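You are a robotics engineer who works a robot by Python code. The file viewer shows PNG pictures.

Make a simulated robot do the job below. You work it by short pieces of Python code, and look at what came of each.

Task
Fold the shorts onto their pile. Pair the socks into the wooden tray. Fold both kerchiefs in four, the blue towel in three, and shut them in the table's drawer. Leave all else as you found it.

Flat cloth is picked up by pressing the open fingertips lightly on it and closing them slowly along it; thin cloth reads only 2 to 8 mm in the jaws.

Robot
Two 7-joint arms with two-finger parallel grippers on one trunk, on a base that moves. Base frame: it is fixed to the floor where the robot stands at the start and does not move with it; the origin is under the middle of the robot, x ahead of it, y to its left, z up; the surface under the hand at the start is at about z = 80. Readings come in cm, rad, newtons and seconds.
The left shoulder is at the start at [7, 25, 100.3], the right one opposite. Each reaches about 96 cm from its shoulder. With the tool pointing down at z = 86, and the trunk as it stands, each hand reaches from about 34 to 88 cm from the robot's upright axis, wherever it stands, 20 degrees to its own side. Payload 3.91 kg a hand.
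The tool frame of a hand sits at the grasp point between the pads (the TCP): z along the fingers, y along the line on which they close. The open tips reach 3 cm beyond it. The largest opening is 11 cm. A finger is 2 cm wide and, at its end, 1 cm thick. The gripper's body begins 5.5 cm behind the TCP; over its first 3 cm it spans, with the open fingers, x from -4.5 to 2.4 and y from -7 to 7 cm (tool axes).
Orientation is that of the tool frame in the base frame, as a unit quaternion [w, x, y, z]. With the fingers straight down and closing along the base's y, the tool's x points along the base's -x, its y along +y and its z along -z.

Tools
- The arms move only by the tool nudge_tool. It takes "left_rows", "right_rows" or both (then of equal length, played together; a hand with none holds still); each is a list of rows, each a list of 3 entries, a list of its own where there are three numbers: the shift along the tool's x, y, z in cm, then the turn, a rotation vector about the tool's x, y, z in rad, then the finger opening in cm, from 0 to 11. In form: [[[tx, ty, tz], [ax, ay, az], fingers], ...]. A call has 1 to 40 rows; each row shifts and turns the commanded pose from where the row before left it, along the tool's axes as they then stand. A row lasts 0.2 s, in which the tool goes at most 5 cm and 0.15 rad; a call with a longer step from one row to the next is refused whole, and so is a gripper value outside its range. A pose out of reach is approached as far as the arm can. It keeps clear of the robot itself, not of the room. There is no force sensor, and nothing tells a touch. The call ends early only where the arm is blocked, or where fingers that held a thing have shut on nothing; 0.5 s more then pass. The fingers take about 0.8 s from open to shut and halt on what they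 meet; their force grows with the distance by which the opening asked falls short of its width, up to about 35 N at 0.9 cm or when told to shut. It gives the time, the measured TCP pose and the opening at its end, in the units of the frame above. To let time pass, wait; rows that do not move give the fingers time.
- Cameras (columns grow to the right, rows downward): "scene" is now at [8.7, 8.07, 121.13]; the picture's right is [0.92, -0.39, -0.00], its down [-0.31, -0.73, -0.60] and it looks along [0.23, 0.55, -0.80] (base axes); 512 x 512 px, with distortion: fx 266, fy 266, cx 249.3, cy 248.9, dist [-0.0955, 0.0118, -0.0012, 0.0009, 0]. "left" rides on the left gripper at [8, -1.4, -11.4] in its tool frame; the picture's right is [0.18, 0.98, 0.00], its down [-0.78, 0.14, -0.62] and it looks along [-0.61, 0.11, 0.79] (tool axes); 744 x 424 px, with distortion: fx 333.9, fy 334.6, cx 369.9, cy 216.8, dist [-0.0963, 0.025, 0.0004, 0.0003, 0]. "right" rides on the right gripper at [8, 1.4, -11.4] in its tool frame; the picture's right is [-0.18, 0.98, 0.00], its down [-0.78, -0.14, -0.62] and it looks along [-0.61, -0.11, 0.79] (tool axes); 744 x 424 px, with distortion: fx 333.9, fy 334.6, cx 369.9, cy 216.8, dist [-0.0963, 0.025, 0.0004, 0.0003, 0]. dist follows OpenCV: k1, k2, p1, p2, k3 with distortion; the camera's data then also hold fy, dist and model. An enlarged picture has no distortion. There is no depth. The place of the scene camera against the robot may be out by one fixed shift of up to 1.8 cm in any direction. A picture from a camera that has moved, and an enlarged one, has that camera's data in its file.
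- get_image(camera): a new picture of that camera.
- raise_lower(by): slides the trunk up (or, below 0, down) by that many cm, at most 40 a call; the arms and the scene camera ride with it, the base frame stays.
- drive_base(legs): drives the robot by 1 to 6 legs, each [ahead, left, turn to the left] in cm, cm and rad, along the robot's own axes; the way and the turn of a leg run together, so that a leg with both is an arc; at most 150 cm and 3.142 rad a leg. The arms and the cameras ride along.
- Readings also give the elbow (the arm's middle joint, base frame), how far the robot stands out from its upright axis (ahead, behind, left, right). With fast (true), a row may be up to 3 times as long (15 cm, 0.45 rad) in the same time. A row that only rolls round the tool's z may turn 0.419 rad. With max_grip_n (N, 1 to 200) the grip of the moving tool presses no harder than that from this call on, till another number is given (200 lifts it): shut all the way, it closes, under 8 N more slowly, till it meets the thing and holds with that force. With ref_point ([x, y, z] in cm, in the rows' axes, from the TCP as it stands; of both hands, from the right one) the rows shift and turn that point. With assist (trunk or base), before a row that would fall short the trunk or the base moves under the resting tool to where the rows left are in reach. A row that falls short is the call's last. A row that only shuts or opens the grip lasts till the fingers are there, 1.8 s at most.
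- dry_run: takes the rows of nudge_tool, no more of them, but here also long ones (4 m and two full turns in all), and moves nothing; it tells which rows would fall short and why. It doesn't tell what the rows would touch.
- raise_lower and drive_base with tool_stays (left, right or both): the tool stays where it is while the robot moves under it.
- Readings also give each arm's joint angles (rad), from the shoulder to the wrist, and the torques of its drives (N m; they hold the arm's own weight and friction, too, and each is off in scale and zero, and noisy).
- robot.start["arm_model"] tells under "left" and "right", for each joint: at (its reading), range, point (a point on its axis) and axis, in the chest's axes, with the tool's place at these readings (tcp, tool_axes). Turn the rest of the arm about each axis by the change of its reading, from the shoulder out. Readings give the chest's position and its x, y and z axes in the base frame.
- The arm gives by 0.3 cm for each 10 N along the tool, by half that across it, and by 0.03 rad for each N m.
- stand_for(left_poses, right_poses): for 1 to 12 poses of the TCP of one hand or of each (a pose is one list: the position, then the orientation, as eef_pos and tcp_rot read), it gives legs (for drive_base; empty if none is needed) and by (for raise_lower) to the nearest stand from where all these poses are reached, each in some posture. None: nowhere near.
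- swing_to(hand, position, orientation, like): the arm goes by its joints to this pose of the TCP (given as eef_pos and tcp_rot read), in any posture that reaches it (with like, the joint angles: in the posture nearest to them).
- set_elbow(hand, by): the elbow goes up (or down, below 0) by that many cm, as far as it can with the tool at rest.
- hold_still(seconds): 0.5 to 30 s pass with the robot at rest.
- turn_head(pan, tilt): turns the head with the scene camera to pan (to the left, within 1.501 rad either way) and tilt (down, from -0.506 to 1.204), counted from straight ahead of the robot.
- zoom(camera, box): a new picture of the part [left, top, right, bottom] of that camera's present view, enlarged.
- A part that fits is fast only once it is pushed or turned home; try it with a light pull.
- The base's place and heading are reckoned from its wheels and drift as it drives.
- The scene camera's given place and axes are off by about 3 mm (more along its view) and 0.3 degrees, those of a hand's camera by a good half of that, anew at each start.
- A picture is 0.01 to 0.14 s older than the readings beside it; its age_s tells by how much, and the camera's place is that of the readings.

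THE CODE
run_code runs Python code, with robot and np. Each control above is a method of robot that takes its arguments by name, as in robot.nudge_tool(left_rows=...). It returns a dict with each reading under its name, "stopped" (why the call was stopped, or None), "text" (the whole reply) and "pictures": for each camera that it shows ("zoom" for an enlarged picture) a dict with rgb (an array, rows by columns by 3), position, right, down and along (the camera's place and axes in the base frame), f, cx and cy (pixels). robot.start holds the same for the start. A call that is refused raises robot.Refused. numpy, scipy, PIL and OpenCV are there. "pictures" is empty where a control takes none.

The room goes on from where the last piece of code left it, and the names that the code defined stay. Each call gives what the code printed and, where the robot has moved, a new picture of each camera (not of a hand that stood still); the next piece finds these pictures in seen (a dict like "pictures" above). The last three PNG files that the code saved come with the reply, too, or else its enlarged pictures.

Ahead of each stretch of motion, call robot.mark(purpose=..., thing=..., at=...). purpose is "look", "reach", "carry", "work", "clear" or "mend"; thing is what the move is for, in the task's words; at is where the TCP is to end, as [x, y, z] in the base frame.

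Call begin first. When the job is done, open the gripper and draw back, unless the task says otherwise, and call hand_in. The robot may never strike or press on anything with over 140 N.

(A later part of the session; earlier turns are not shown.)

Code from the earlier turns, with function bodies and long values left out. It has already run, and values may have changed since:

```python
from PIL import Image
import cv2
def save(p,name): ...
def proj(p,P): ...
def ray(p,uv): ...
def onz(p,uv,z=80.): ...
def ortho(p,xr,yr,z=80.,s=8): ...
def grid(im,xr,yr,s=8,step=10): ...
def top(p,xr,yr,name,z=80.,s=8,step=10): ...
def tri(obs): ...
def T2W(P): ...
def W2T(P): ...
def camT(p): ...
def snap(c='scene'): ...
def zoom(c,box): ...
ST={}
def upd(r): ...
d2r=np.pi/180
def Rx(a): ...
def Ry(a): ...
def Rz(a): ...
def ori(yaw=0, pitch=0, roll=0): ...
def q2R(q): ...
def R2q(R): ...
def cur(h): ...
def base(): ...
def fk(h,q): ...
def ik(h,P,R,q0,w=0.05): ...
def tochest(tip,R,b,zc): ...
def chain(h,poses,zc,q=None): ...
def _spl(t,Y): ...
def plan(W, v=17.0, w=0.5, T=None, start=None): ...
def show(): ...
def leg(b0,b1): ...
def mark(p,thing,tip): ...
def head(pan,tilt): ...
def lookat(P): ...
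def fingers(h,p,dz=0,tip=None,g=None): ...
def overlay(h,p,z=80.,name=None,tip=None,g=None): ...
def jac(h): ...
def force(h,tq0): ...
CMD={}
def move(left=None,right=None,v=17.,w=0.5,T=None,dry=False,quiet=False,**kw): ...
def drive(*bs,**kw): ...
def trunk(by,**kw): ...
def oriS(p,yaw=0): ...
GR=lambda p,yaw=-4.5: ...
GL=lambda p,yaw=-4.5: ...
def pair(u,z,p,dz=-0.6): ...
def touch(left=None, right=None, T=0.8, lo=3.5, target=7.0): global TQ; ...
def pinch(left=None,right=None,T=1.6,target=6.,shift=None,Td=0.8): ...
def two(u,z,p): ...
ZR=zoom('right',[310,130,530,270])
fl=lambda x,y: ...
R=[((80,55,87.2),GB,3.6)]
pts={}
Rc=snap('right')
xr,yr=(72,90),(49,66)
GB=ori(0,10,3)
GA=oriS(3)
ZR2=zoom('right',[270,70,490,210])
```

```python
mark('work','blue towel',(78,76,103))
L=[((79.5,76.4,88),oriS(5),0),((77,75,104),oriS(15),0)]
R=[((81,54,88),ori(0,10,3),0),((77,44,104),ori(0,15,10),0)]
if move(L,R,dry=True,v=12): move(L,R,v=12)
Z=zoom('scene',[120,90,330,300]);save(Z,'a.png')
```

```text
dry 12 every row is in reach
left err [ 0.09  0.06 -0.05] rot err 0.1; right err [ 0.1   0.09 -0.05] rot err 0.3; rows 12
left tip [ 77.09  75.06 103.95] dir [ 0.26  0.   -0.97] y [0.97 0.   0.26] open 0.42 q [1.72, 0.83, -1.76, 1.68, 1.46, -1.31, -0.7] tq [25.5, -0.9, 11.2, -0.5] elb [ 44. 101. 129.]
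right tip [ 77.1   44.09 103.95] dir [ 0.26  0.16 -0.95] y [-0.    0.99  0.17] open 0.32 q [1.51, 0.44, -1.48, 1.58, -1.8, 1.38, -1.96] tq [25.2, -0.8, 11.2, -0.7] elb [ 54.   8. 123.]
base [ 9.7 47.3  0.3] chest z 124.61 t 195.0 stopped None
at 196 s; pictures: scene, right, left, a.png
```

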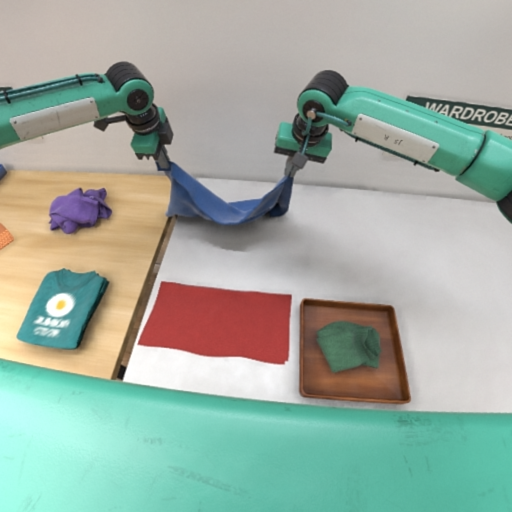

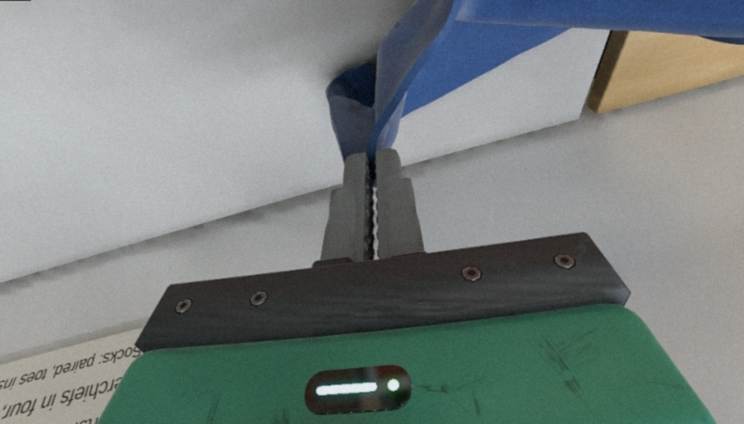

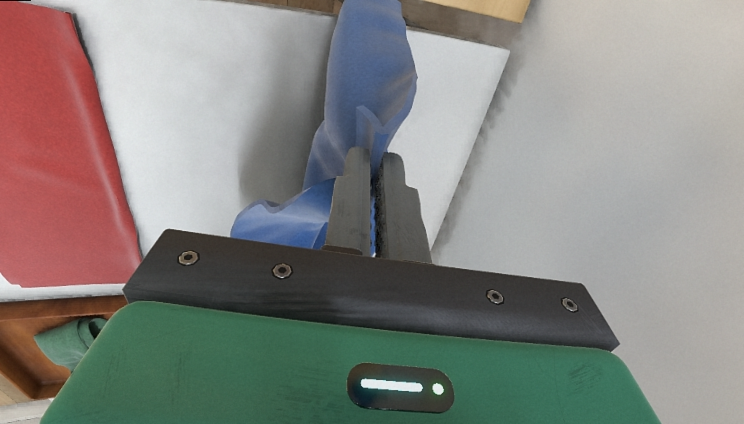

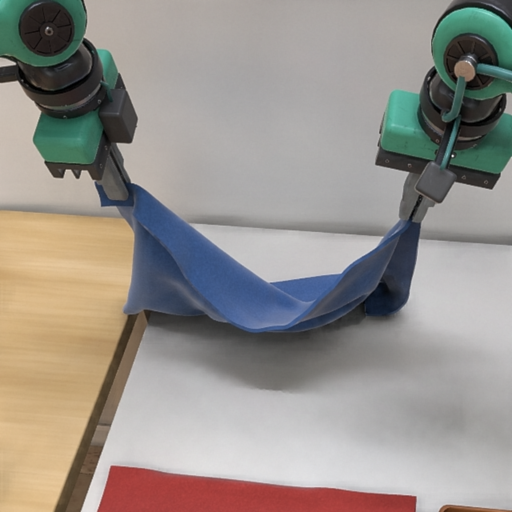

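```python
def onu(p,uv,u):
    d=ray(p,uv);o=np.asarray(p['position']);return o+d*((u-o[0])/d[:,0:1])
e=[(135,190),(137,220),(165,248),(200,295),(225,320),(260,331),(290,323),(330,292),(370,255),(405,222)]
for u in(77,73):
    P=onu(Z,e,u);print(u,np.linalg.norm(np.diff(P,axis=0),axis=1).sum(),P[[0,5,-1]].round(1).tolist())
L=[((74,74,115),oriS(28),0)]
R=[((74,33.5,115),ori(0,28,20),0)]
if move(L,R,dry=True,v=12): move(L,R,v=12)
Z=zoom('scene',[120,60,380,320]);save(Z,'a.png')
```

```text
77 53.61135259831289 [[77.0, 73.8, 103.8], [77.0, 61.8, 82.2], [77.0, 44.6, 102.0]]
73 49.60150417345867 [[73.0, 71.9, 106.9], [73.0, 60.8, 86.9], [73.0, 44.9, 105.3]]
dry 7 every row is in reach
left err [0.04 0.03 0.01] rot err 0.2; right err [0.09 0.   0.01] rot err 0.2; rows 7
left tip [ 74.04  74.03 115.01] dir [ 0.47 -0.   -0.88] y [0.88 0.   0.47] open 0.42 q [1.89, 0.93, -1.71, 1.91, 1.38, -1.35, -0.56] tq [22.8, -2.0, 10.8, -1.3] elb [ 41. 103. 132.]
right tip [ 74.09  33.5  115.01] dir [ 0.47  0.3  -0.83] y [0.   0.94 0.35] open 0.32 q [1.57, 0.81, -1.33, 1.92, -1.8, 1.29, -1.92] tq [21.3, -1.3, 11.4, -0.7] elb [ 46.  -5. 125.]
base [ 9.7 47.3  0.3] chest z 124.61 t 198.4 stopped None
at 199 s; pictures: scene, right, left, a.png
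```

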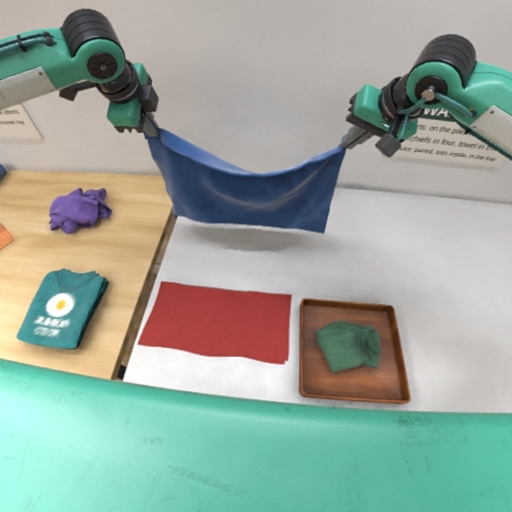

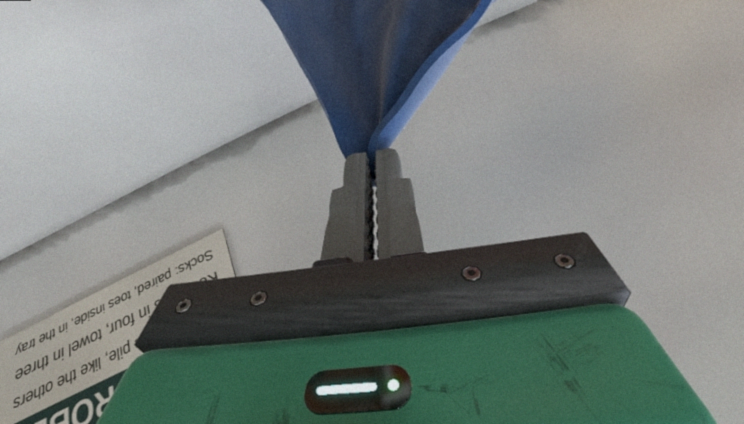

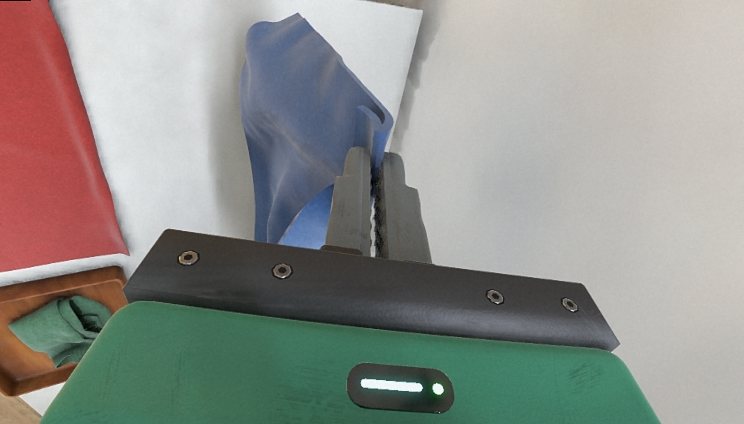

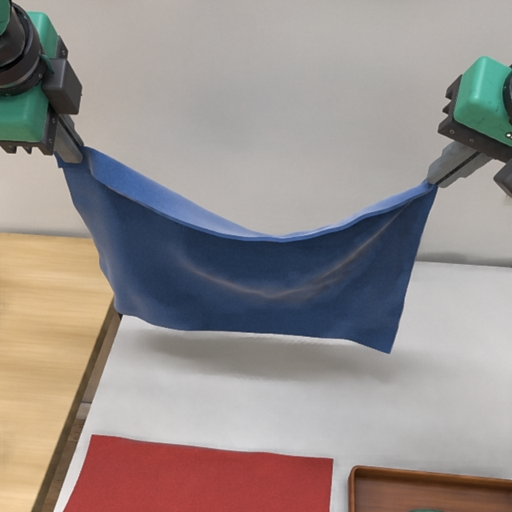

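```python
Lc=snap('left');Rc=snap('right')
e=[(85,153),(95,178),(140,202),(200,229),(270,240),(330,230),(380,210),(428,188)]
for u in(74,71):
    P=onu(Z,e,u);print(u,np.linalg.norm(np.diff(P,axis=0),axis=1).sum(),P[[0,4,-1]].round(1).tolist())
print('bottom left',tri([(Z,(122,314)),(Lc,(299,13))]))
print(onu(Z,[(390,353),(122,314),(260,333)],73).round(1))
B=(0,18,-42)
a=np.array([np.cos(30*d2r),np.sin(30*d2r),0]);n=np.array([-a[1],a[0],0]);c=np.array([63,-14,0.])
def P_(s,t,z): return c+s*a+t*n+[0,0,z]
chain('left',[(P_(21.5,-15,112),oriS(40,-60),B),(P_(21.5,0,97),oriS(35,-60),B),(P_(21.5,14,81),oriS(25,-60),B)],124.6)
chain('right',[(P_(-22,-15,112),ori(-60,35,20),B),(P_(-22,0,97),ori(-60,30,20),B),(P_(-22,14,81),ori(-60,20,25),B)],124.6)
```

```text
74 45.83778393168331 [[74.0, 73.2, 114.7], [74.0, 51.7, 104.1], [74.0, 34.1, 112.9]]
71 43.11830482969274 [[71.0, 71.7, 116.5], [71.0, 51.5, 106.6], [71.0, 35.0, 114.8]]
bottom left (array([79.91746932, 76.85418576, 82.2746769 ]), [array([ 5.7, -5.4]), array([-8.4, -9.3])])
[[73.  32.  84.3]
 [73.  74.6 88.6]
 [73.  52.8 86.7]]
left [ 87.  34. -10.] err 0.00 [ 1.62  0.66 -1.54  0.98  1.57 -0.94 -1.56] elb [40. 48.  2.] wr [75. 38.  4.]
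left [ 73.  39. -25.] err 0.00 [ 1.45  1.01 -1.65  1.5   1.37 -0.79 -1.32] elb [29. 58. -3.] wr [ 62.  42. -10.]
left [ 60.  43. -41.] err 0.00 [ 1.24  1.16 -1.78  1.65  1.23 -0.66 -1.23] elb [23. 61. -6.] wr [ 52.  45. -24.]
right [ 73.  -8. -10.] err 0.00 [ 1.55  0.47 -1.43  1.59 -2.16  1.31 -1.57] elb [ 43. -42.  -0.] wr [ 61. -10.   4.]
right [ 59.  -4. -25.] err 0.00 [ 1.32  0.49 -1.54  1.94 -2.4   1.37 -1.23] elb [ 42. -42.  -9.] wr [ 48.  -6. -10.]
right [ 46.   0. -41.] err 0.00 [ 0.99  0.47 -1.68  2.01 -2.7   1.22 -1.03] elb [ 37. -42. -20.] wr [ 38.  -5. -25.]
at 201 s; pictures: none, as the robot has not moved
```

```python
mark('carry','blue towel',(65,-5.5,115))
drive((0,18,-42))
head(0.25,0.9)
S=snap(); top(S,(25,105),(-95,30),'t0.png',80.1,8,10);
```

```text
left tip [ 65.43  -4.95 115.  ] dir [ 0.35 -0.32 -0.88] y [ 0.65 -0.59  0.47] open 0.38 q [1.89, 0.93, -1.71, 1.91, 1.38, -1.34, -0.56] tq [22.9, -2.9, 10.6, -1.4] elb [ 61.  39. 132.]
right tip [ 38.15 -34.85 114.95] dir [ 0.55 -0.09 -0.83] y [0.63 0.7  0.34] open 0.28 q [1.57, 0.8, -1.33, 1.92, -1.8, 1.29, -1.92] tq [21.3, -0.5, 12.2, -1.3] elb [ -8. -44. 125.]
base [  0.   19.1 -42.2] chest z 124.63 t 204.2 stopped None
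at 206 s; pictures: scene, right, left, t0.png
```

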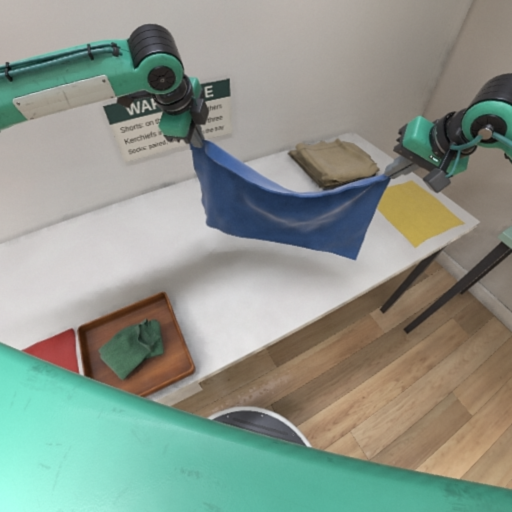

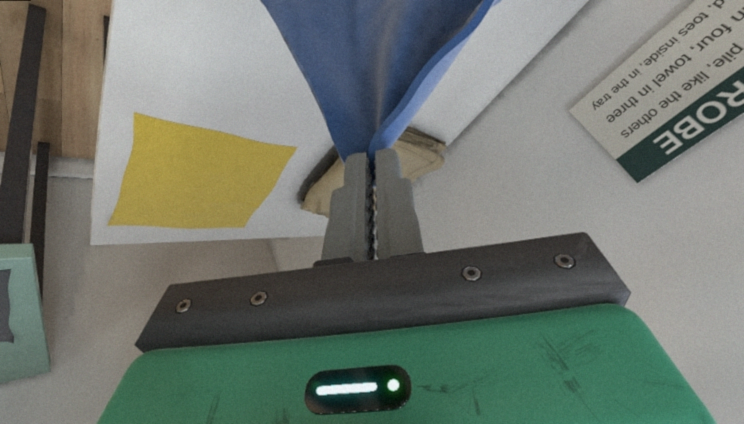

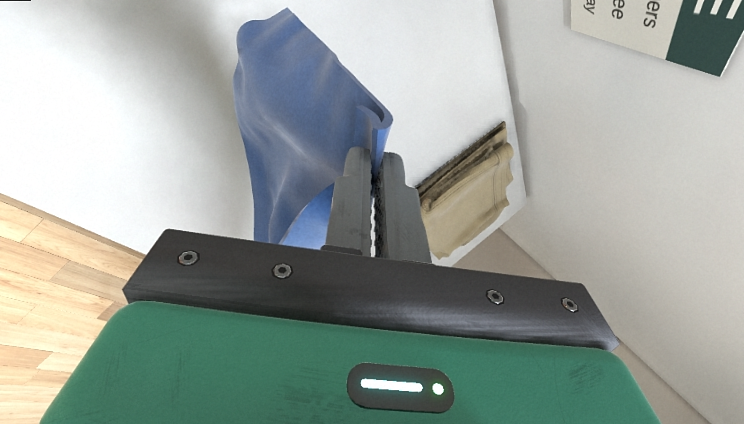

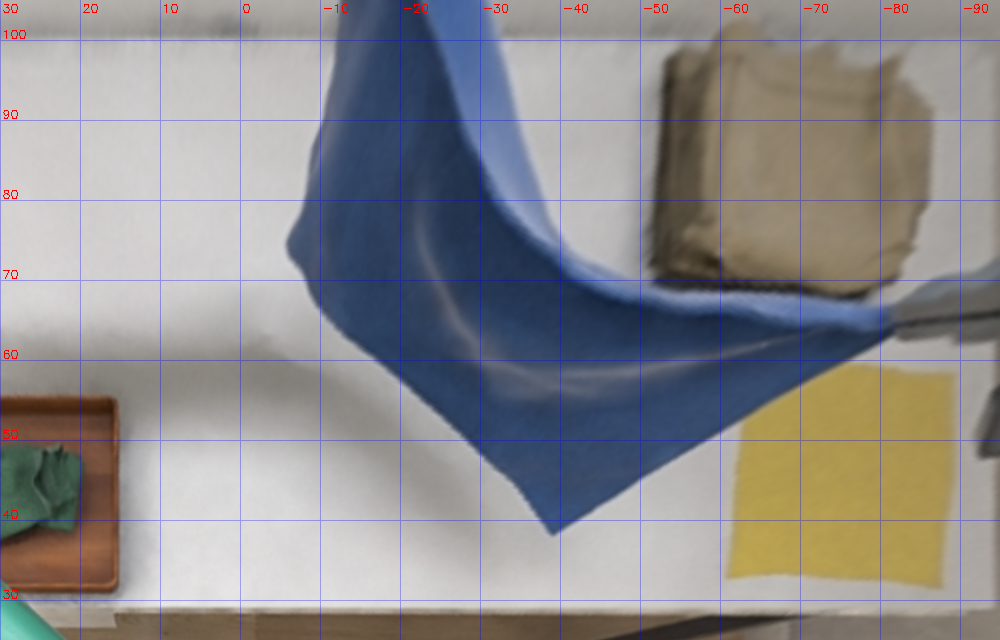

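```python
c=np.array([63,-15,0.])
L=[(P_(21.4,-17,112),oriS(42,-60),0),(P_(21.5,-14.5,104),oriS(40,-60),0),(P_(21.5,-4,94.5),oriS(34,-60),0),(P_(21.5,6.5,85),oriS(26,-60),0),(P_(21.5,12.5,81.3),oriS(18,-60),0)]
R=[(P_(-21.6,-17,114.5),ori(-60,35,25),0),(P_(-21.7,-14.5,107),ori(-60,35,25),0),(P_(-21.7,-3.5,97),ori(-60,30,27),0),(P_(-21.7,8.5,86),ori(-60,24,30),0),(P_(-21.7,15.5,81.8),ori(-60,18,30),0)]
mark('work','blue towel',L[-1][0])
if move(L,R,dry=True,v=12): move(L,R,v=12)
S=snap(); top(S,(25,105),(-55,25),'t0.png',80.3,10,5);
```

```text
dry 32 every row is in reach
left err [-0.01 -0.03 -0.  ] rot err 0.2; right err [-0.03  0.01 -0.04] rot err 0.3; rows 32
left tip [75.36  6.54 81.3 ] dir [ 0.16 -0.27 -0.95] y [ 0.48 -0.82  0.31] open 0.38 q [1.33, 1.04, -1.81, 1.54, 1.35, -0.8, -1.28] tq [20.0, 5.0, 9.2, 1.4] elb [ 60.  44. 119.]
right tip [ 36.43 -12.41  81.76] dir [ 0.57 -0.03 -0.82] y [0.75 0.44 0.5 ] open 0.28 q [0.96, 0.53, -1.64, 2.04, -2.72, 1.12, -1.05] tq [17.8, 0.6, 9.3, 5.2] elb [ -3. -37. 104.]
base [  0.   19.1 -42.2] chest z 124.7 t 213.6 stopped None
at 214 s; pictures: scene, right, left, t0.png
```

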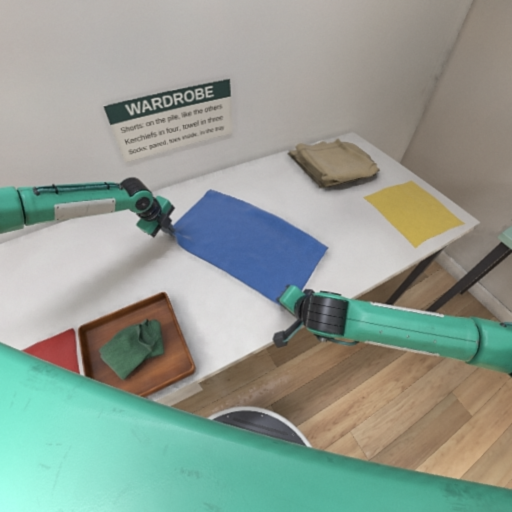

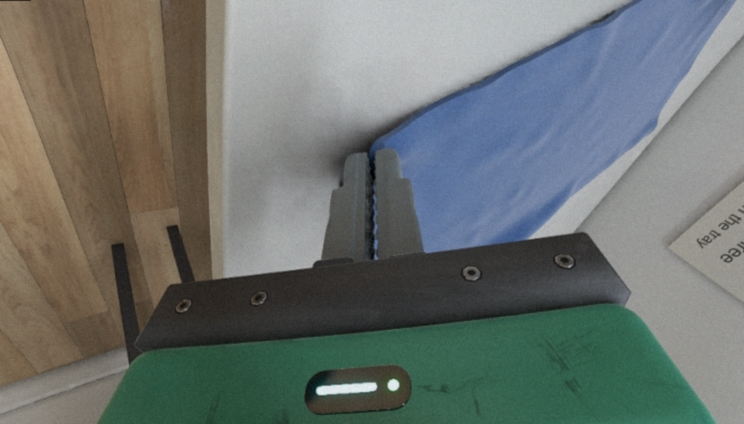

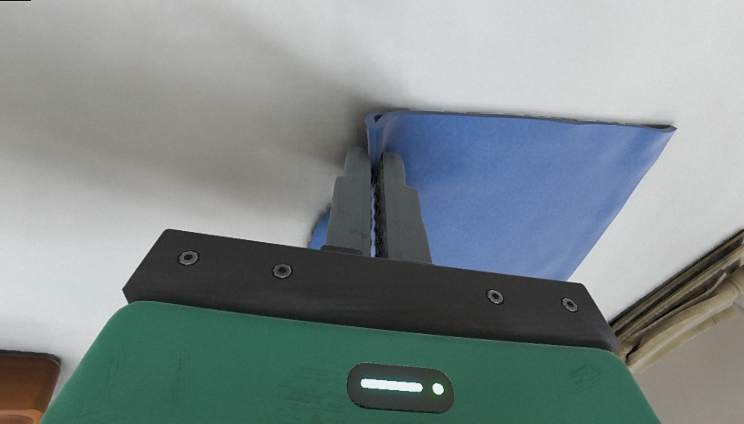

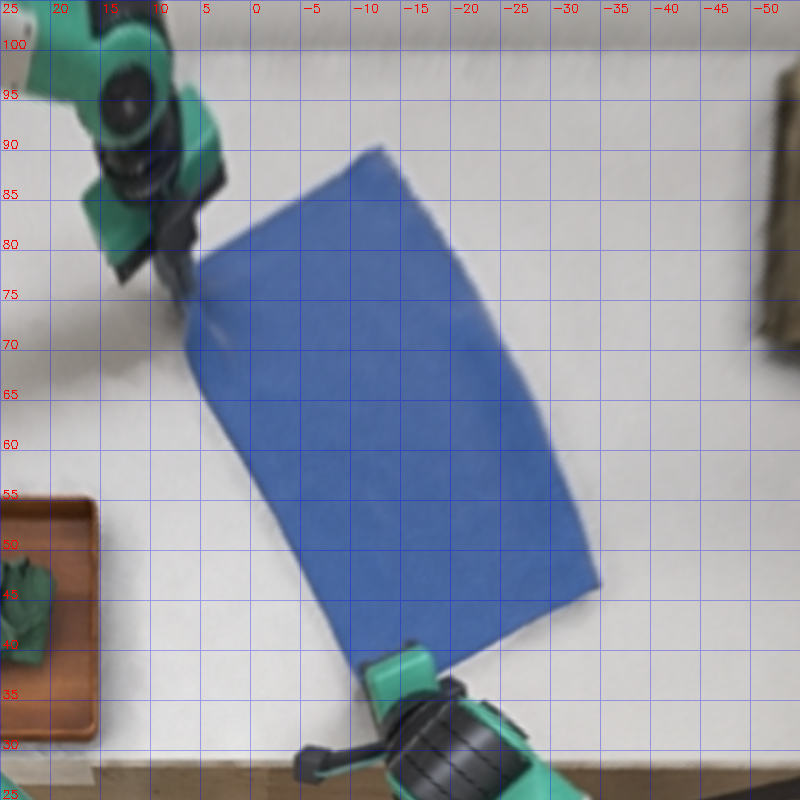

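```python
ZL=zoom('left',[520,80,720,230]);save(ZL,'a.png')
Z=zoom('scene',[165,160,345,340]);save(Z,'b.png')
Lc=snap('left');print(onz(Lc,[(385,113),(575,125),(677,128)],80.4).round(1))
top(Z,(28,96),(-42,14),'t0.png',80.3,13,5);
```

```text
[[ 77.7   7.2  80.4]
 [ 84.4  -4.   80.4]
 [ 90.6 -13.6  80.4]]
at 214 s; pictures: a.png, b.png, t0.png
```

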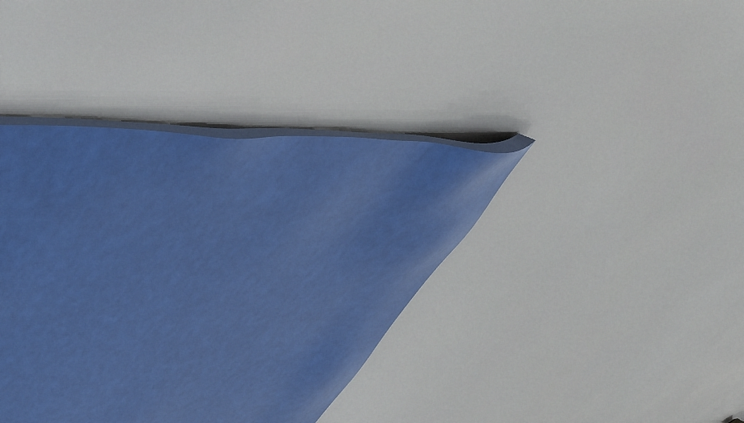

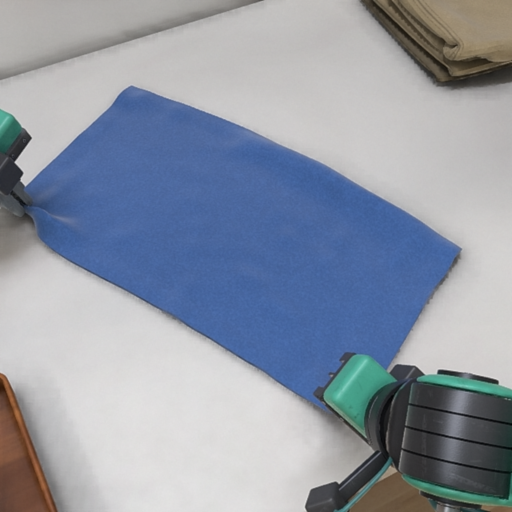

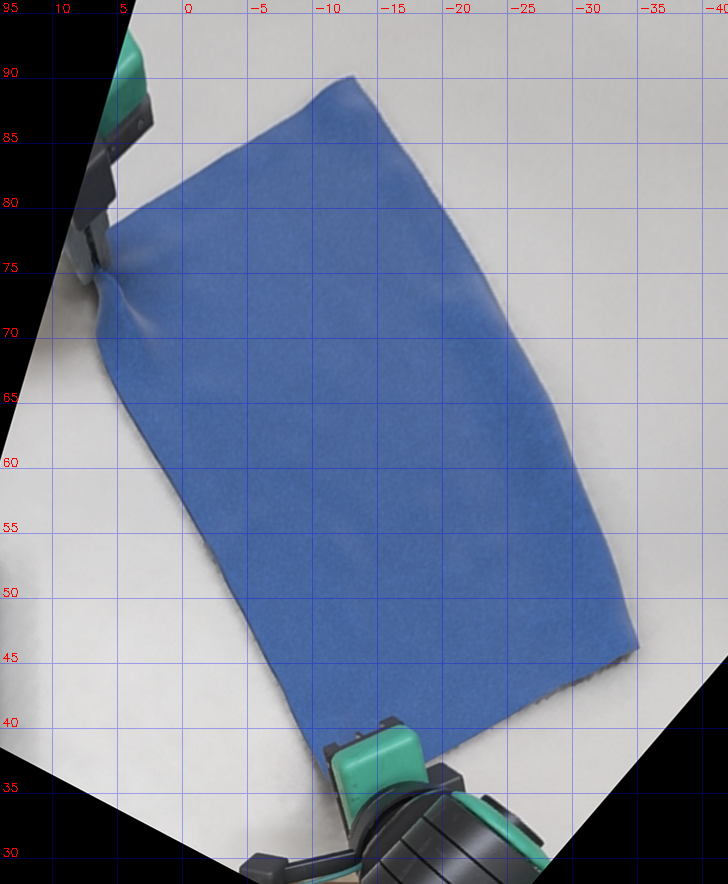

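```python
mark('clear','blue towel',P_(20,17,92))
pl=P_(21.5,12.7,80.2);pr=P_(-21.8,15.7,81.2)
L=[(pl,oriS(3,-60),0.3),(pl+2.1*n,oriS(3,-60),4.6),(pl+2.3*n+[0,0,3],oriS(5,-60),4.6),(P_(14,20,94),oriS(25,-55),4.5)]
R=[(pr,ori(-60,18,30),0),(pr-0.6*a+[0,0,0.7],ori(-60,18,28),2.4),(pr-2.5*a+n+[0,0,3.5],ori(-60,16,22),3),((38,-28,95),ori(-50,12,0),4)]
T=[0.7,1.2,0.5,1.1]
if move(L,R,dry=True,T=T): move(L,R,T=T)
Z=zoom('scene',[155,160,345,350]);top(Z,(28,96),(-42,14),'t0.png',80.3,13,5);
```

```text
dry 18 every row is in reach
left err [ 0.03  0.02 -0.06] rot err 0.2; right err [-0.07  0.07 -0.03] rot err 0.3; rows 18
left tip [65.16  9.34 93.94] dir [ 0.25 -0.35 -0.91] y [ 0.52 -0.74  0.42] open 4.41 q [1.5, 1.31, -1.79, 2.1, 1.11, -0.98, -0.86] tq [15.8, 1.6, 10.0, 1.6] elb [ 57.  53. 123.]
right tip [ 37.93 -27.93  94.97] dir [ 0.13 -0.16 -0.98] y [ 0.77  0.64 -0.  ] open 3.92 q [1.41, 0.53, -1.57, 1.8, -1.94, 1.49, -1.71] tq [23.6, -0.4, 11.3, 0.6] elb [  2. -42. 119.]
base [  0.   19.1 -42.2] chest z 124.49 t 218.3 stopped None
at 218 s; pictures: scene, right, left, t0.png
```

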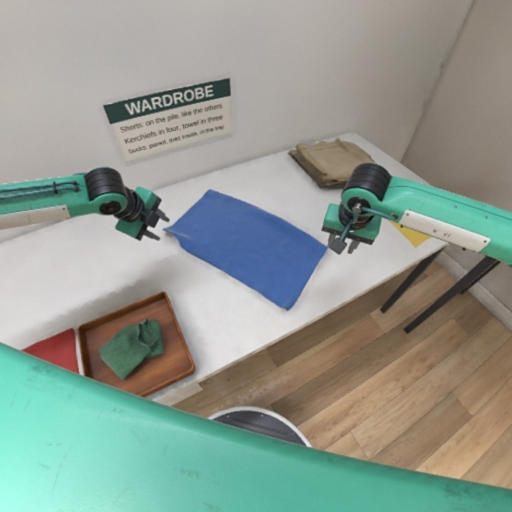

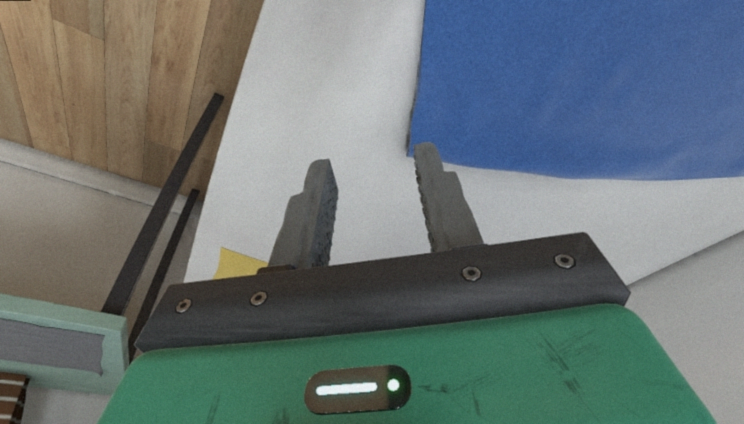

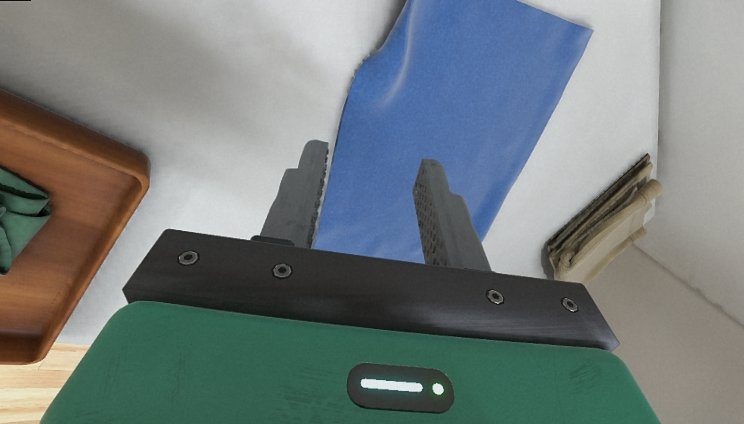

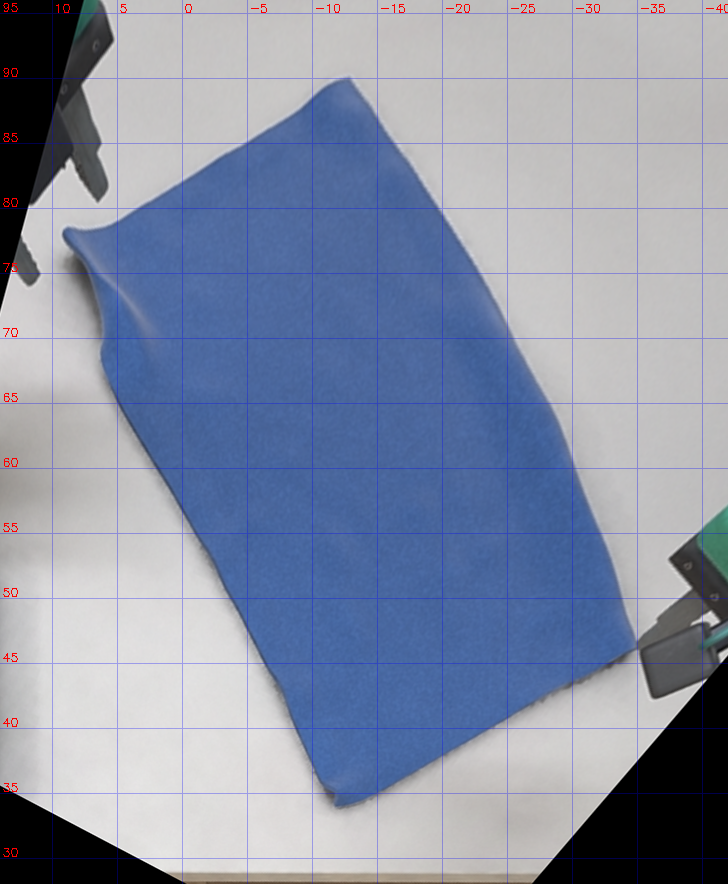

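```python
mark('reach','drawer',(27,44,70.4))
drive((-33,21,0))
head(0.25,0.9)
Z=zoom('scene',[130,150,330,350]);save(Z,'a.png')
```

```text
left tip [22.07 58.25 93.84] dir [ 0.41 -0.09 -0.91] y [ 0.89 -0.19  0.42] open 4.41 q [1.5, 1.31, -1.79, 2.1, 1.12, -0.98, -0.87] tq [16.2, 2.9, 10.3, 2.0] elb [-14.  84. 123.]
right tip [27.58 12.48 94.79] dir [ 0.2  -0.03 -0.98] y [ 0.13  0.99 -0.  ] open 3.92 q [1.4, 0.53, -1.57, 1.8, -1.94, 1.49, -1.72] tq [24.3, -0.0, 12.3, 0.8] elb [ 10. -22. 119.]
base [-32.7  20.6   0.9] chest z 124.48 t 220.8 stopped None
at 222 s; pictures: scene, right, left, a.png
```

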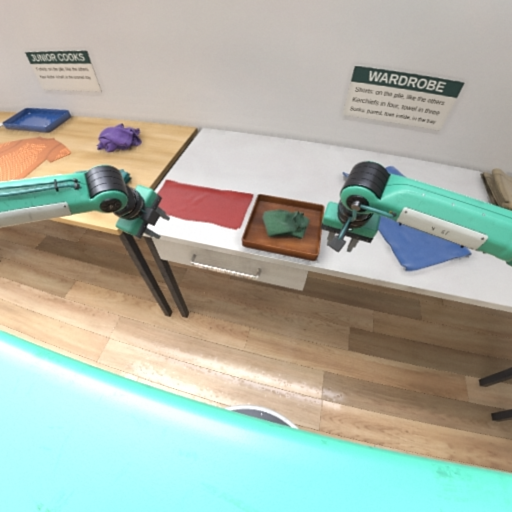

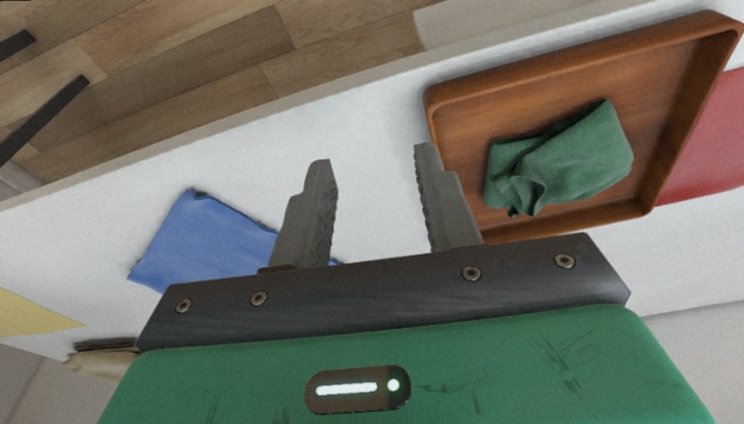

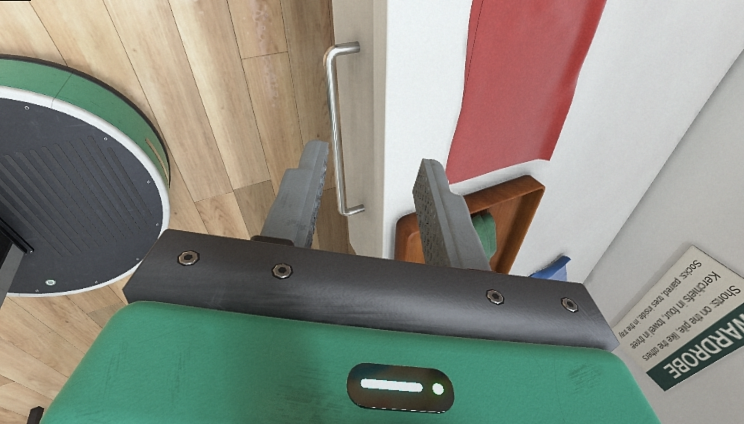

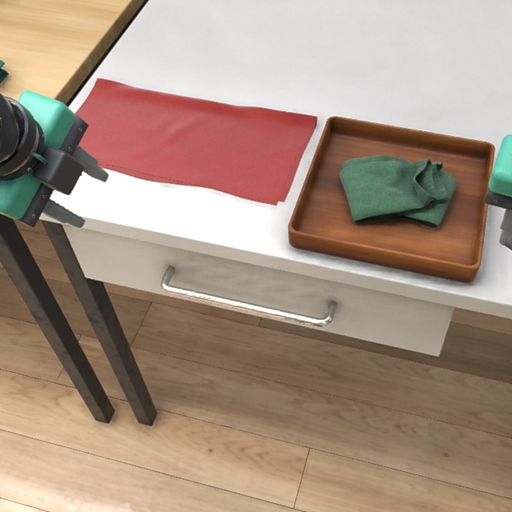

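```python
Lc=snap('left');Rc=snap('right');S=snap()
hl=tri([(Z,(165,286)),(Lc,(330,51))]);hr=tri([(Z,(327,322)),(Lc,(343,213))]);print(hl,hr)
print('post feet',tri([(Z,(171,268)),(Lc,(359,47))]),tri([(Z,(333,303)),(Lc,(363,207))]))
print('front right bottom',tri([(Z,(440,356)),(Rc,(413,12))]))
e=onz(S,[(160,234),(320,266),(511,303)],80);print(e)
el=onz(Lc,[(387,10),(383,250)],80);print(el)
B=tuple(base())
chain('left',[((19,46,76),oriS(60),B),((29,44,70),oriS(75),B),((14,44,70),oriS(75),B),((-3,44,70),oriS(75),B)],124.5)
```

```text
(array([28.13625853, 56.64110559, 69.91922112]), [array([ 0.6, -0.9]), array([-1.2, -0.4])]) (array([28.03511347, 33.16385549, 70.23534521]), [array([ 0.3, -0.5]), array([-0.4, -0.1])])
post feet (array([31.17195318, 56.81833172, 70.42242604]), [array([ 1.1, -1.9]), array([-2.7, -0.8])]) (array([31.33582822, 33.11335666, 70.18573734]), [array([ 0.4, -0.9]), array([-0.8, -0.2])])
front right bottom (array([33.05347727, 17.37309466, 60.12803367]), [array([-2.2, -2. ]), array([-3.2, -0.8])])
[[ 29.6642987   67.16482344  80.        ]
 [ 30.54209105  14.68215728  80.        ]
 [ 31.67143537 -42.95225054  80.        ]]
[[29.94203582 62.09637065 80.        ]
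 [30.08758672 33.6832986  80.        ]]
left [ 49.  24. -47.] err 0.00 [ 0.78  0.91 -1.8   1.98 -0.49 -1.16  0.35] elb [ 25.  55. -19.] wr [ 32.  24. -37.]
left [ 59.  22. -54.] err 0.00 [ 0.75  0.65 -1.8   1.49 -0.79 -1.11  0.64] elb [ 29.  48. -24.] wr [ 40.  22. -49.]
left [ 44.  22. -54.] err 0.00 [ 0.59  0.76 -1.88  1.75 -0.94 -1.37  0.61] elb [ 23.  51. -25.] wr [ 25.  22. -49.]
left [ 27.  22. -54.] err 0.00 [ 0.36  0.79 -2.    1.87 -1.16 -1.64  0.6 ] elb [ 16.  52. -28.] wr [  8.  23. -49.]
at 222 s; pictures: none, as the robot has not moved
```

```python
HG=oriS(80)
L=[((19,50,82),oriS(55,2),4.2),((23.5,44.9,70.9),HG,4.2)]
if move(L,None,dry=True,w=0.6): move(L,None,w=0.6)
L2=snap('left')
im=np.asarray(L2['rgb']).astype(np.uint8).copy()
for P in (hl[0],hr[0],(hl[0]+hr[0])/2): cv2.circle(im,tuple(proj(L2,P).astype(int)),4,(255,0,0),1)
Image.fromarray(im).save('a.png')
```

```text
dry 10 every row is in reach
left err [-0.11 -0.06 -0.07] rot err 0.1; rows 10
left tip [23.39 44.84 70.83] dir [ 0.98 -0.   -0.17] y [ 0.17 -0.    0.98] open 4.13 q [0.69, 0.71, -1.84, 1.6, -0.93, -1.27, 0.68] tq [16.3, 8.1, 6.2, 4.9] elb [ -6.  71. 100.]
right tip [27.4  12.39 94.98] dir [ 0.21 -0.03 -0.98] y [ 0.13  0.99 -0.  ] open 3.92 q [1.41, 0.53, -1.57, 1.8, -1.94, 1.49, -1.71] tq [22.7, -0.7, 11.5, 0.5] elb [ 10. -22. 119.]
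base [-32.7  20.6   0.8] chest z 124.45 t 224.2 stopped None
at 224 s; pictures: scene, left, a.png
```

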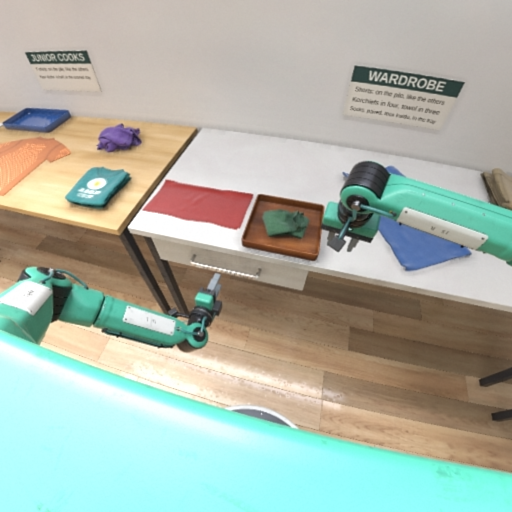

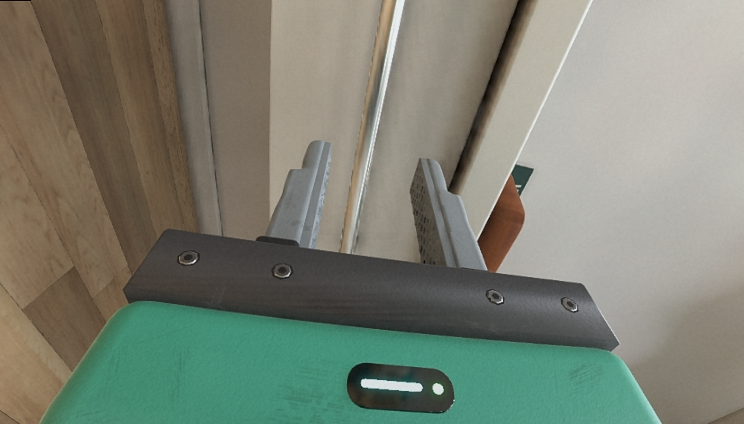

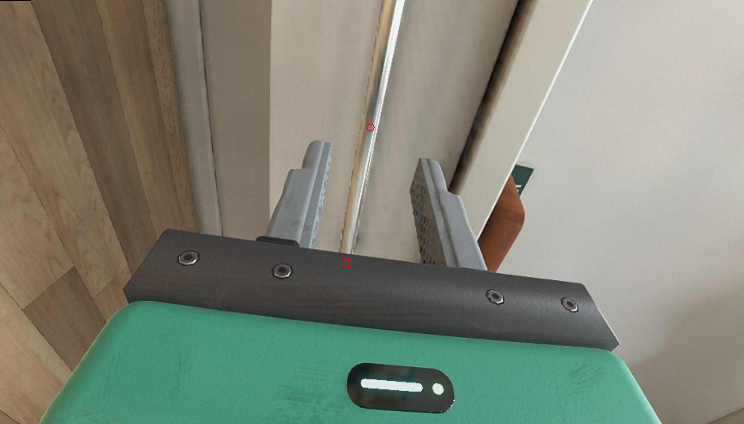

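```python
h0=np.array([29.9,44.9,69.8])
move([(h0,HG,4.2)],T=[0.8],quiet=True)
move([(None,None,0)],T=[0.2])
tq=np.array(ST['left_joint torques'])
mark('work','drawer',h0+[-20,0,0])
pd=np.array([-1,-0.007,0])
move([(h0+20*pd,HG,0)],v=9)
```

```text
left err [-0.11  0.04 -0.23] rot err 0.4; rows 1
left tip [29.79 44.94 69.57] dir [ 0.98 -0.   -0.18] y [ 0.18 -0.    0.98] open 1.15 q [0.74, 0.64, -1.82, 1.43, -0.89, -1.15, 0.73] tq [22.7, 6.8, 9.6, 4.8] elb [ -4.  69. 100.]
right tip [27.46 12.38 94.91] dir [ 0.21 -0.03 -0.98] y [ 0.13  0.99 -0.  ] open 3.92 q [1.41, 0.53, -1.57, 1.8, -1.94, 1.49, -1.71] tq [24.1, -0.3, 11.5, 2.2] elb [ 10. -22. 119.]
base [-32.7  20.6   0.8] chest z 124.46 t 226.2 stopped None
left err [ 0.06  0.07 -0.17] rot err 0.0; rows 12
left tip [ 9.96 44.83 69.63] dir [ 0.98 -0.   -0.17] y [ 0.17 -0.    0.98] open 1.15 q [0.52, 0.77, -1.92, 1.74, -1.08, -1.49, 0.66] tq [10.3, 8.8, 4.0, 8.7] elb [-12.  73.  98.]
right tip [27.46 12.41 94.89] dir [ 0.21 -0.03 -0.98] y [ 0.13  0.99 -0.  ] open 3.92 q [1.4, 0.53, -1.57, 1.8, -1.94, 1.49, -1.71] tq [23.3, -1.0, 10.7, 0.4] elb [ 10. -22. 119.]
base [-32.7  20.6   0.8] chest z 124.49 t 229.0 stopped None
at 229 s; pictures: scene, left
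```

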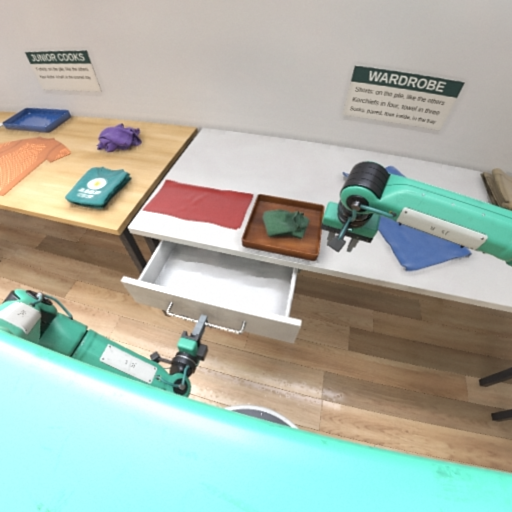

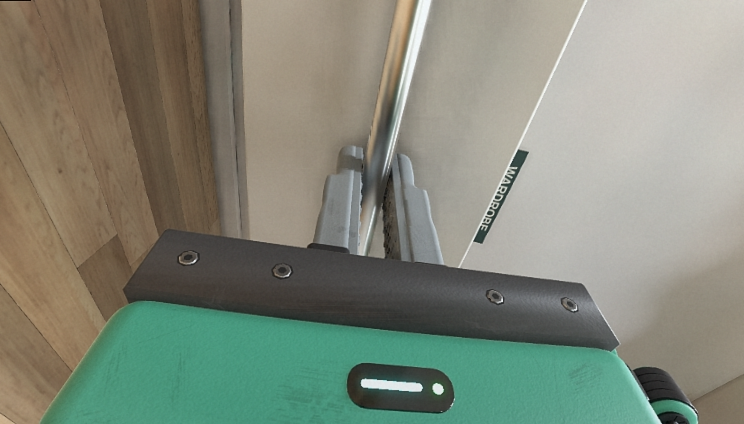

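```python
Z=zoom('scene',[115,185,315,385]);save(Z,'a.png')
xr,yr=(5,55),(10,80)
Image.fromarray(np.hstack([grid(ortho(Z,xr,yr,z,10),xr,yr,10,5) for z in(64.5,76)])).save('t0.png')
J=jac('left');print(np.linalg.lstsq(-J,np.array(ST['left_joint torques'])-tq,rcond=None)[0])
```

```text
[23.5469861  -2.93798041 -5.24357776]
at 229 s; pictures: a.png, t0.png
```

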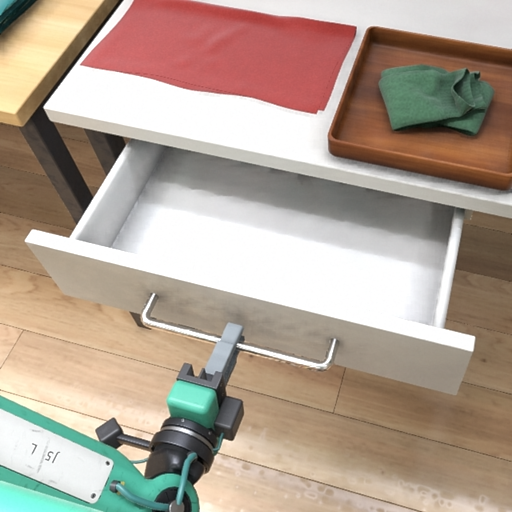

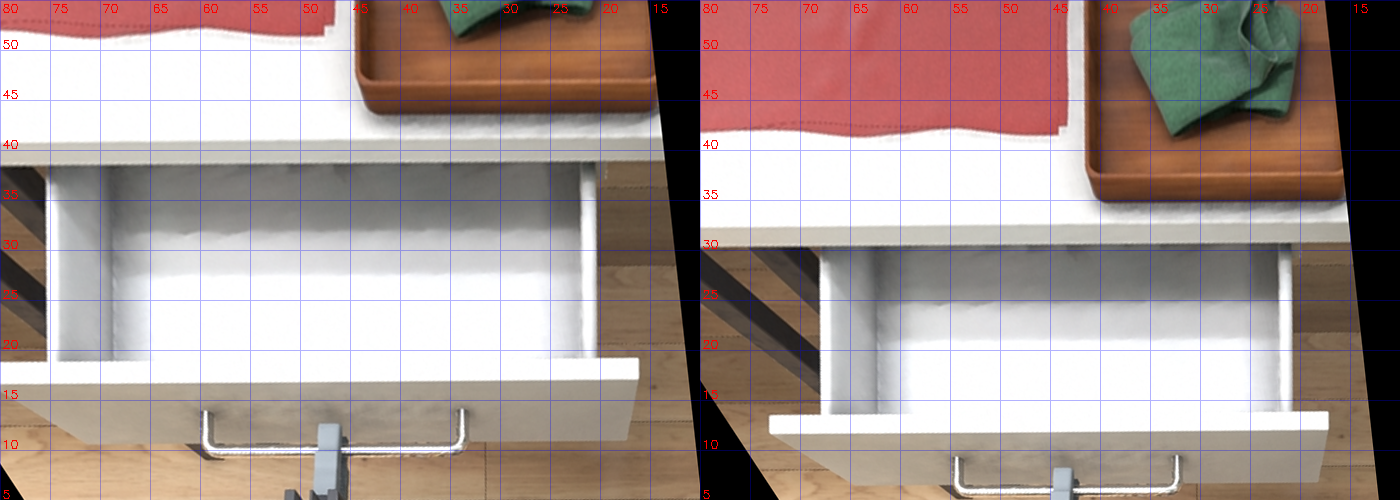

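```python
mark('work','drawer',h0+[-31,0,0])
move([(h0+26*pd,HG,0)],v=6,max_grip_n=18)
e=cur('left')[0]-CMD['left'][0]
if abs(e[0])<0.45 and ST['left_gripper_width']>0.9:
    move([(h0+31*pd,HG,0)],v=6)
Z=zoom('scene',[95,200,315,420]);save(Z,'a.png')
xr,yr=(-8,45),(10,80)
Image.fromarray(np.hstack([grid(ortho(Z,xr,yr,z,10),xr,yr,10,5) for z in(64.5,76)])).save('t0.png')
```

```text
left err [ 0.1   0.09 -0.14] rot err 0.0; rows 6
left tip [ 4.   44.8  69.66] dir [ 0.98 -0.   -0.17] y [ 0.17 -0.    0.98] open 1.19 q [0.44, 0.78, -1.96, 1.78, -1.15, -1.59, 0.65] tq [8.9, 7.3, 3.1, 9.5] elb [-14.  73.  97.]
right tip [27.45 12.43 94.91] dir [ 0.21 -0.03 -0.98] y [ 0.13  0.99 -0.  ] open 3.92 q [1.4, 0.53, -1.57, 1.8, -1.94, 1.49, -1.72] tq [23.0, -1.0, 10.8, 0.3] elb [ 10. -22. 119.]
base [-32.7  20.6   0.8] chest z 124.52 t 230.6 stopped None
left err [ 0.07  0.11 -0.14] rot err 0.2; rows 5
left tip [-1.03 44.79 69.66] dir [ 0.98  0.   -0.18] y [0.18 0.   0.98] open 1.19 q [0.38, 0.78, -2.0, 1.8, -1.21, -1.67, 0.65] tq [5.6, 9.2, 1.0, 8.4] elb [-16.  73.  97.]
right tip [27.44 12.39 94.9 ] dir [ 0.21 -0.03 -0.98] y [ 0.13  0.99 -0.  ] open 3.92 q [1.4, 0.53, -1.57, 1.8, -1.94, 1.49, -1.72] tq [23.5, -1.3, 12.3, 0.9] elb [ 10. -22. 119.]
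base [-32.7  20.6   0.8] chest z 124.5 t 231.9 stopped None
at 232 s; pictures: scene, left, a.png, t0.png
```

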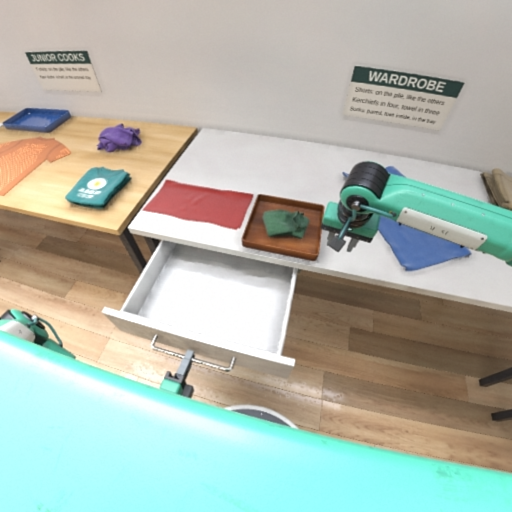

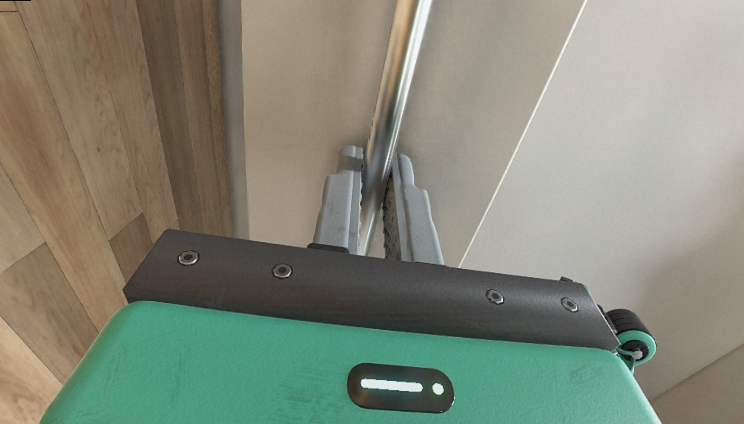

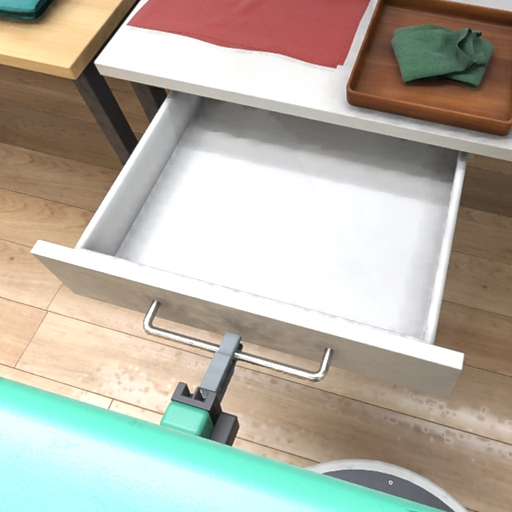

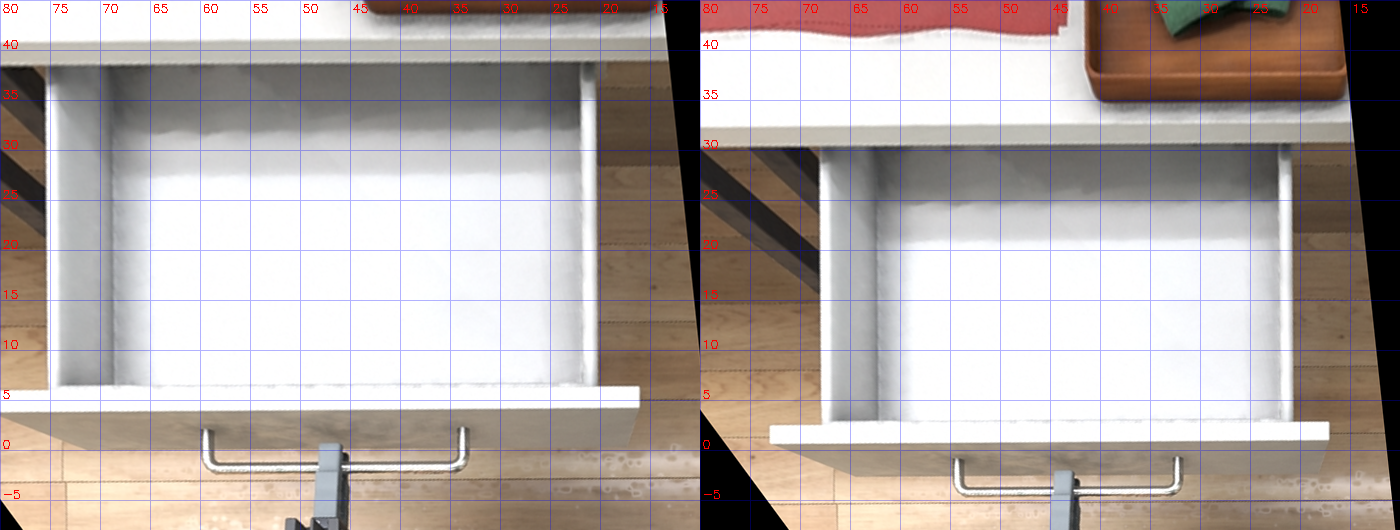

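```python
mark('work','drawer',h0+[-35,0,0])
move([(h0+33*pd,HG,0)],T=[0.6])
e=cur('left')[0]-CMD['left'][0]
if abs(e[0])<0.25 and ST['left_gripper_width']>0.9:
    move([(h0+35*pd,HG,0)],T=[0.6])
Z=zoom('scene',[85,200,315,430]);save(Z,'a.png')
xr,yr=(-12,45),(10,80)
Image.fromarray(np.hstack([grid(ortho(Z,xr,yr,z,10),xr,yr,10,5) for z in(66.3,76.5)])).save('t0.png')
```

```text
left err [ 0.06  0.11 -0.11] rot err 0.2; rows 3
left tip [-3.04 44.78 69.69] dir [ 0.98  0.   -0.17] y [0.17 0.   0.98] open 1.19 q [0.34, 0.78, -2.01, 1.8, -1.24, -1.7, 0.65] tq [4.5, 9.5, 0.7, 8.7] elb [-17.  73.  96.]
right tip [27.44 12.39 94.91] dir [ 0.21 -0.03 -0.98] y [ 0.13  0.99 -0.  ] open 3.92 q [1.4, 0.53, -1.57, 1.8, -1.94, 1.49, -1.72] tq [23.4, -1.6, 11.6, 0.9] elb [ 10. -22. 119.]
base [-32.7  20.6   0.8] chest z 124.5 t 232.9 stopped None
left err [ 0.09  0.12 -0.1 ] rot err 0.2; rows 3
left tip [-5.01 44.77 69.7 ] dir [ 0.98  0.   -0.17] y [0.17 0.   0.98] open 1.19 q [0.3, 0.78, -2.0, 1.8, -1.28, -1.72, 0.64] tq [3.8, 9.2, 0.3, 8.6] elb [-18.  73.  96.]
right tip [27.45 12.4  94.92] dir [ 0.21 -0.03 -0.98] y [ 0.13  0.99 -0.  ] open 3.92 q [1.4, 0.53, -1.57, 1.8, -1.94, 1.49, -1.72] tq [23.5, -0.6, 11.2, 0.6] elb [ 10. -22. 119.]
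base [-32.7  20.6   0.8] chest z 124.53 t 234.0 stopped None
at 234 s; pictures: scene, left, a.png, t0.png
```

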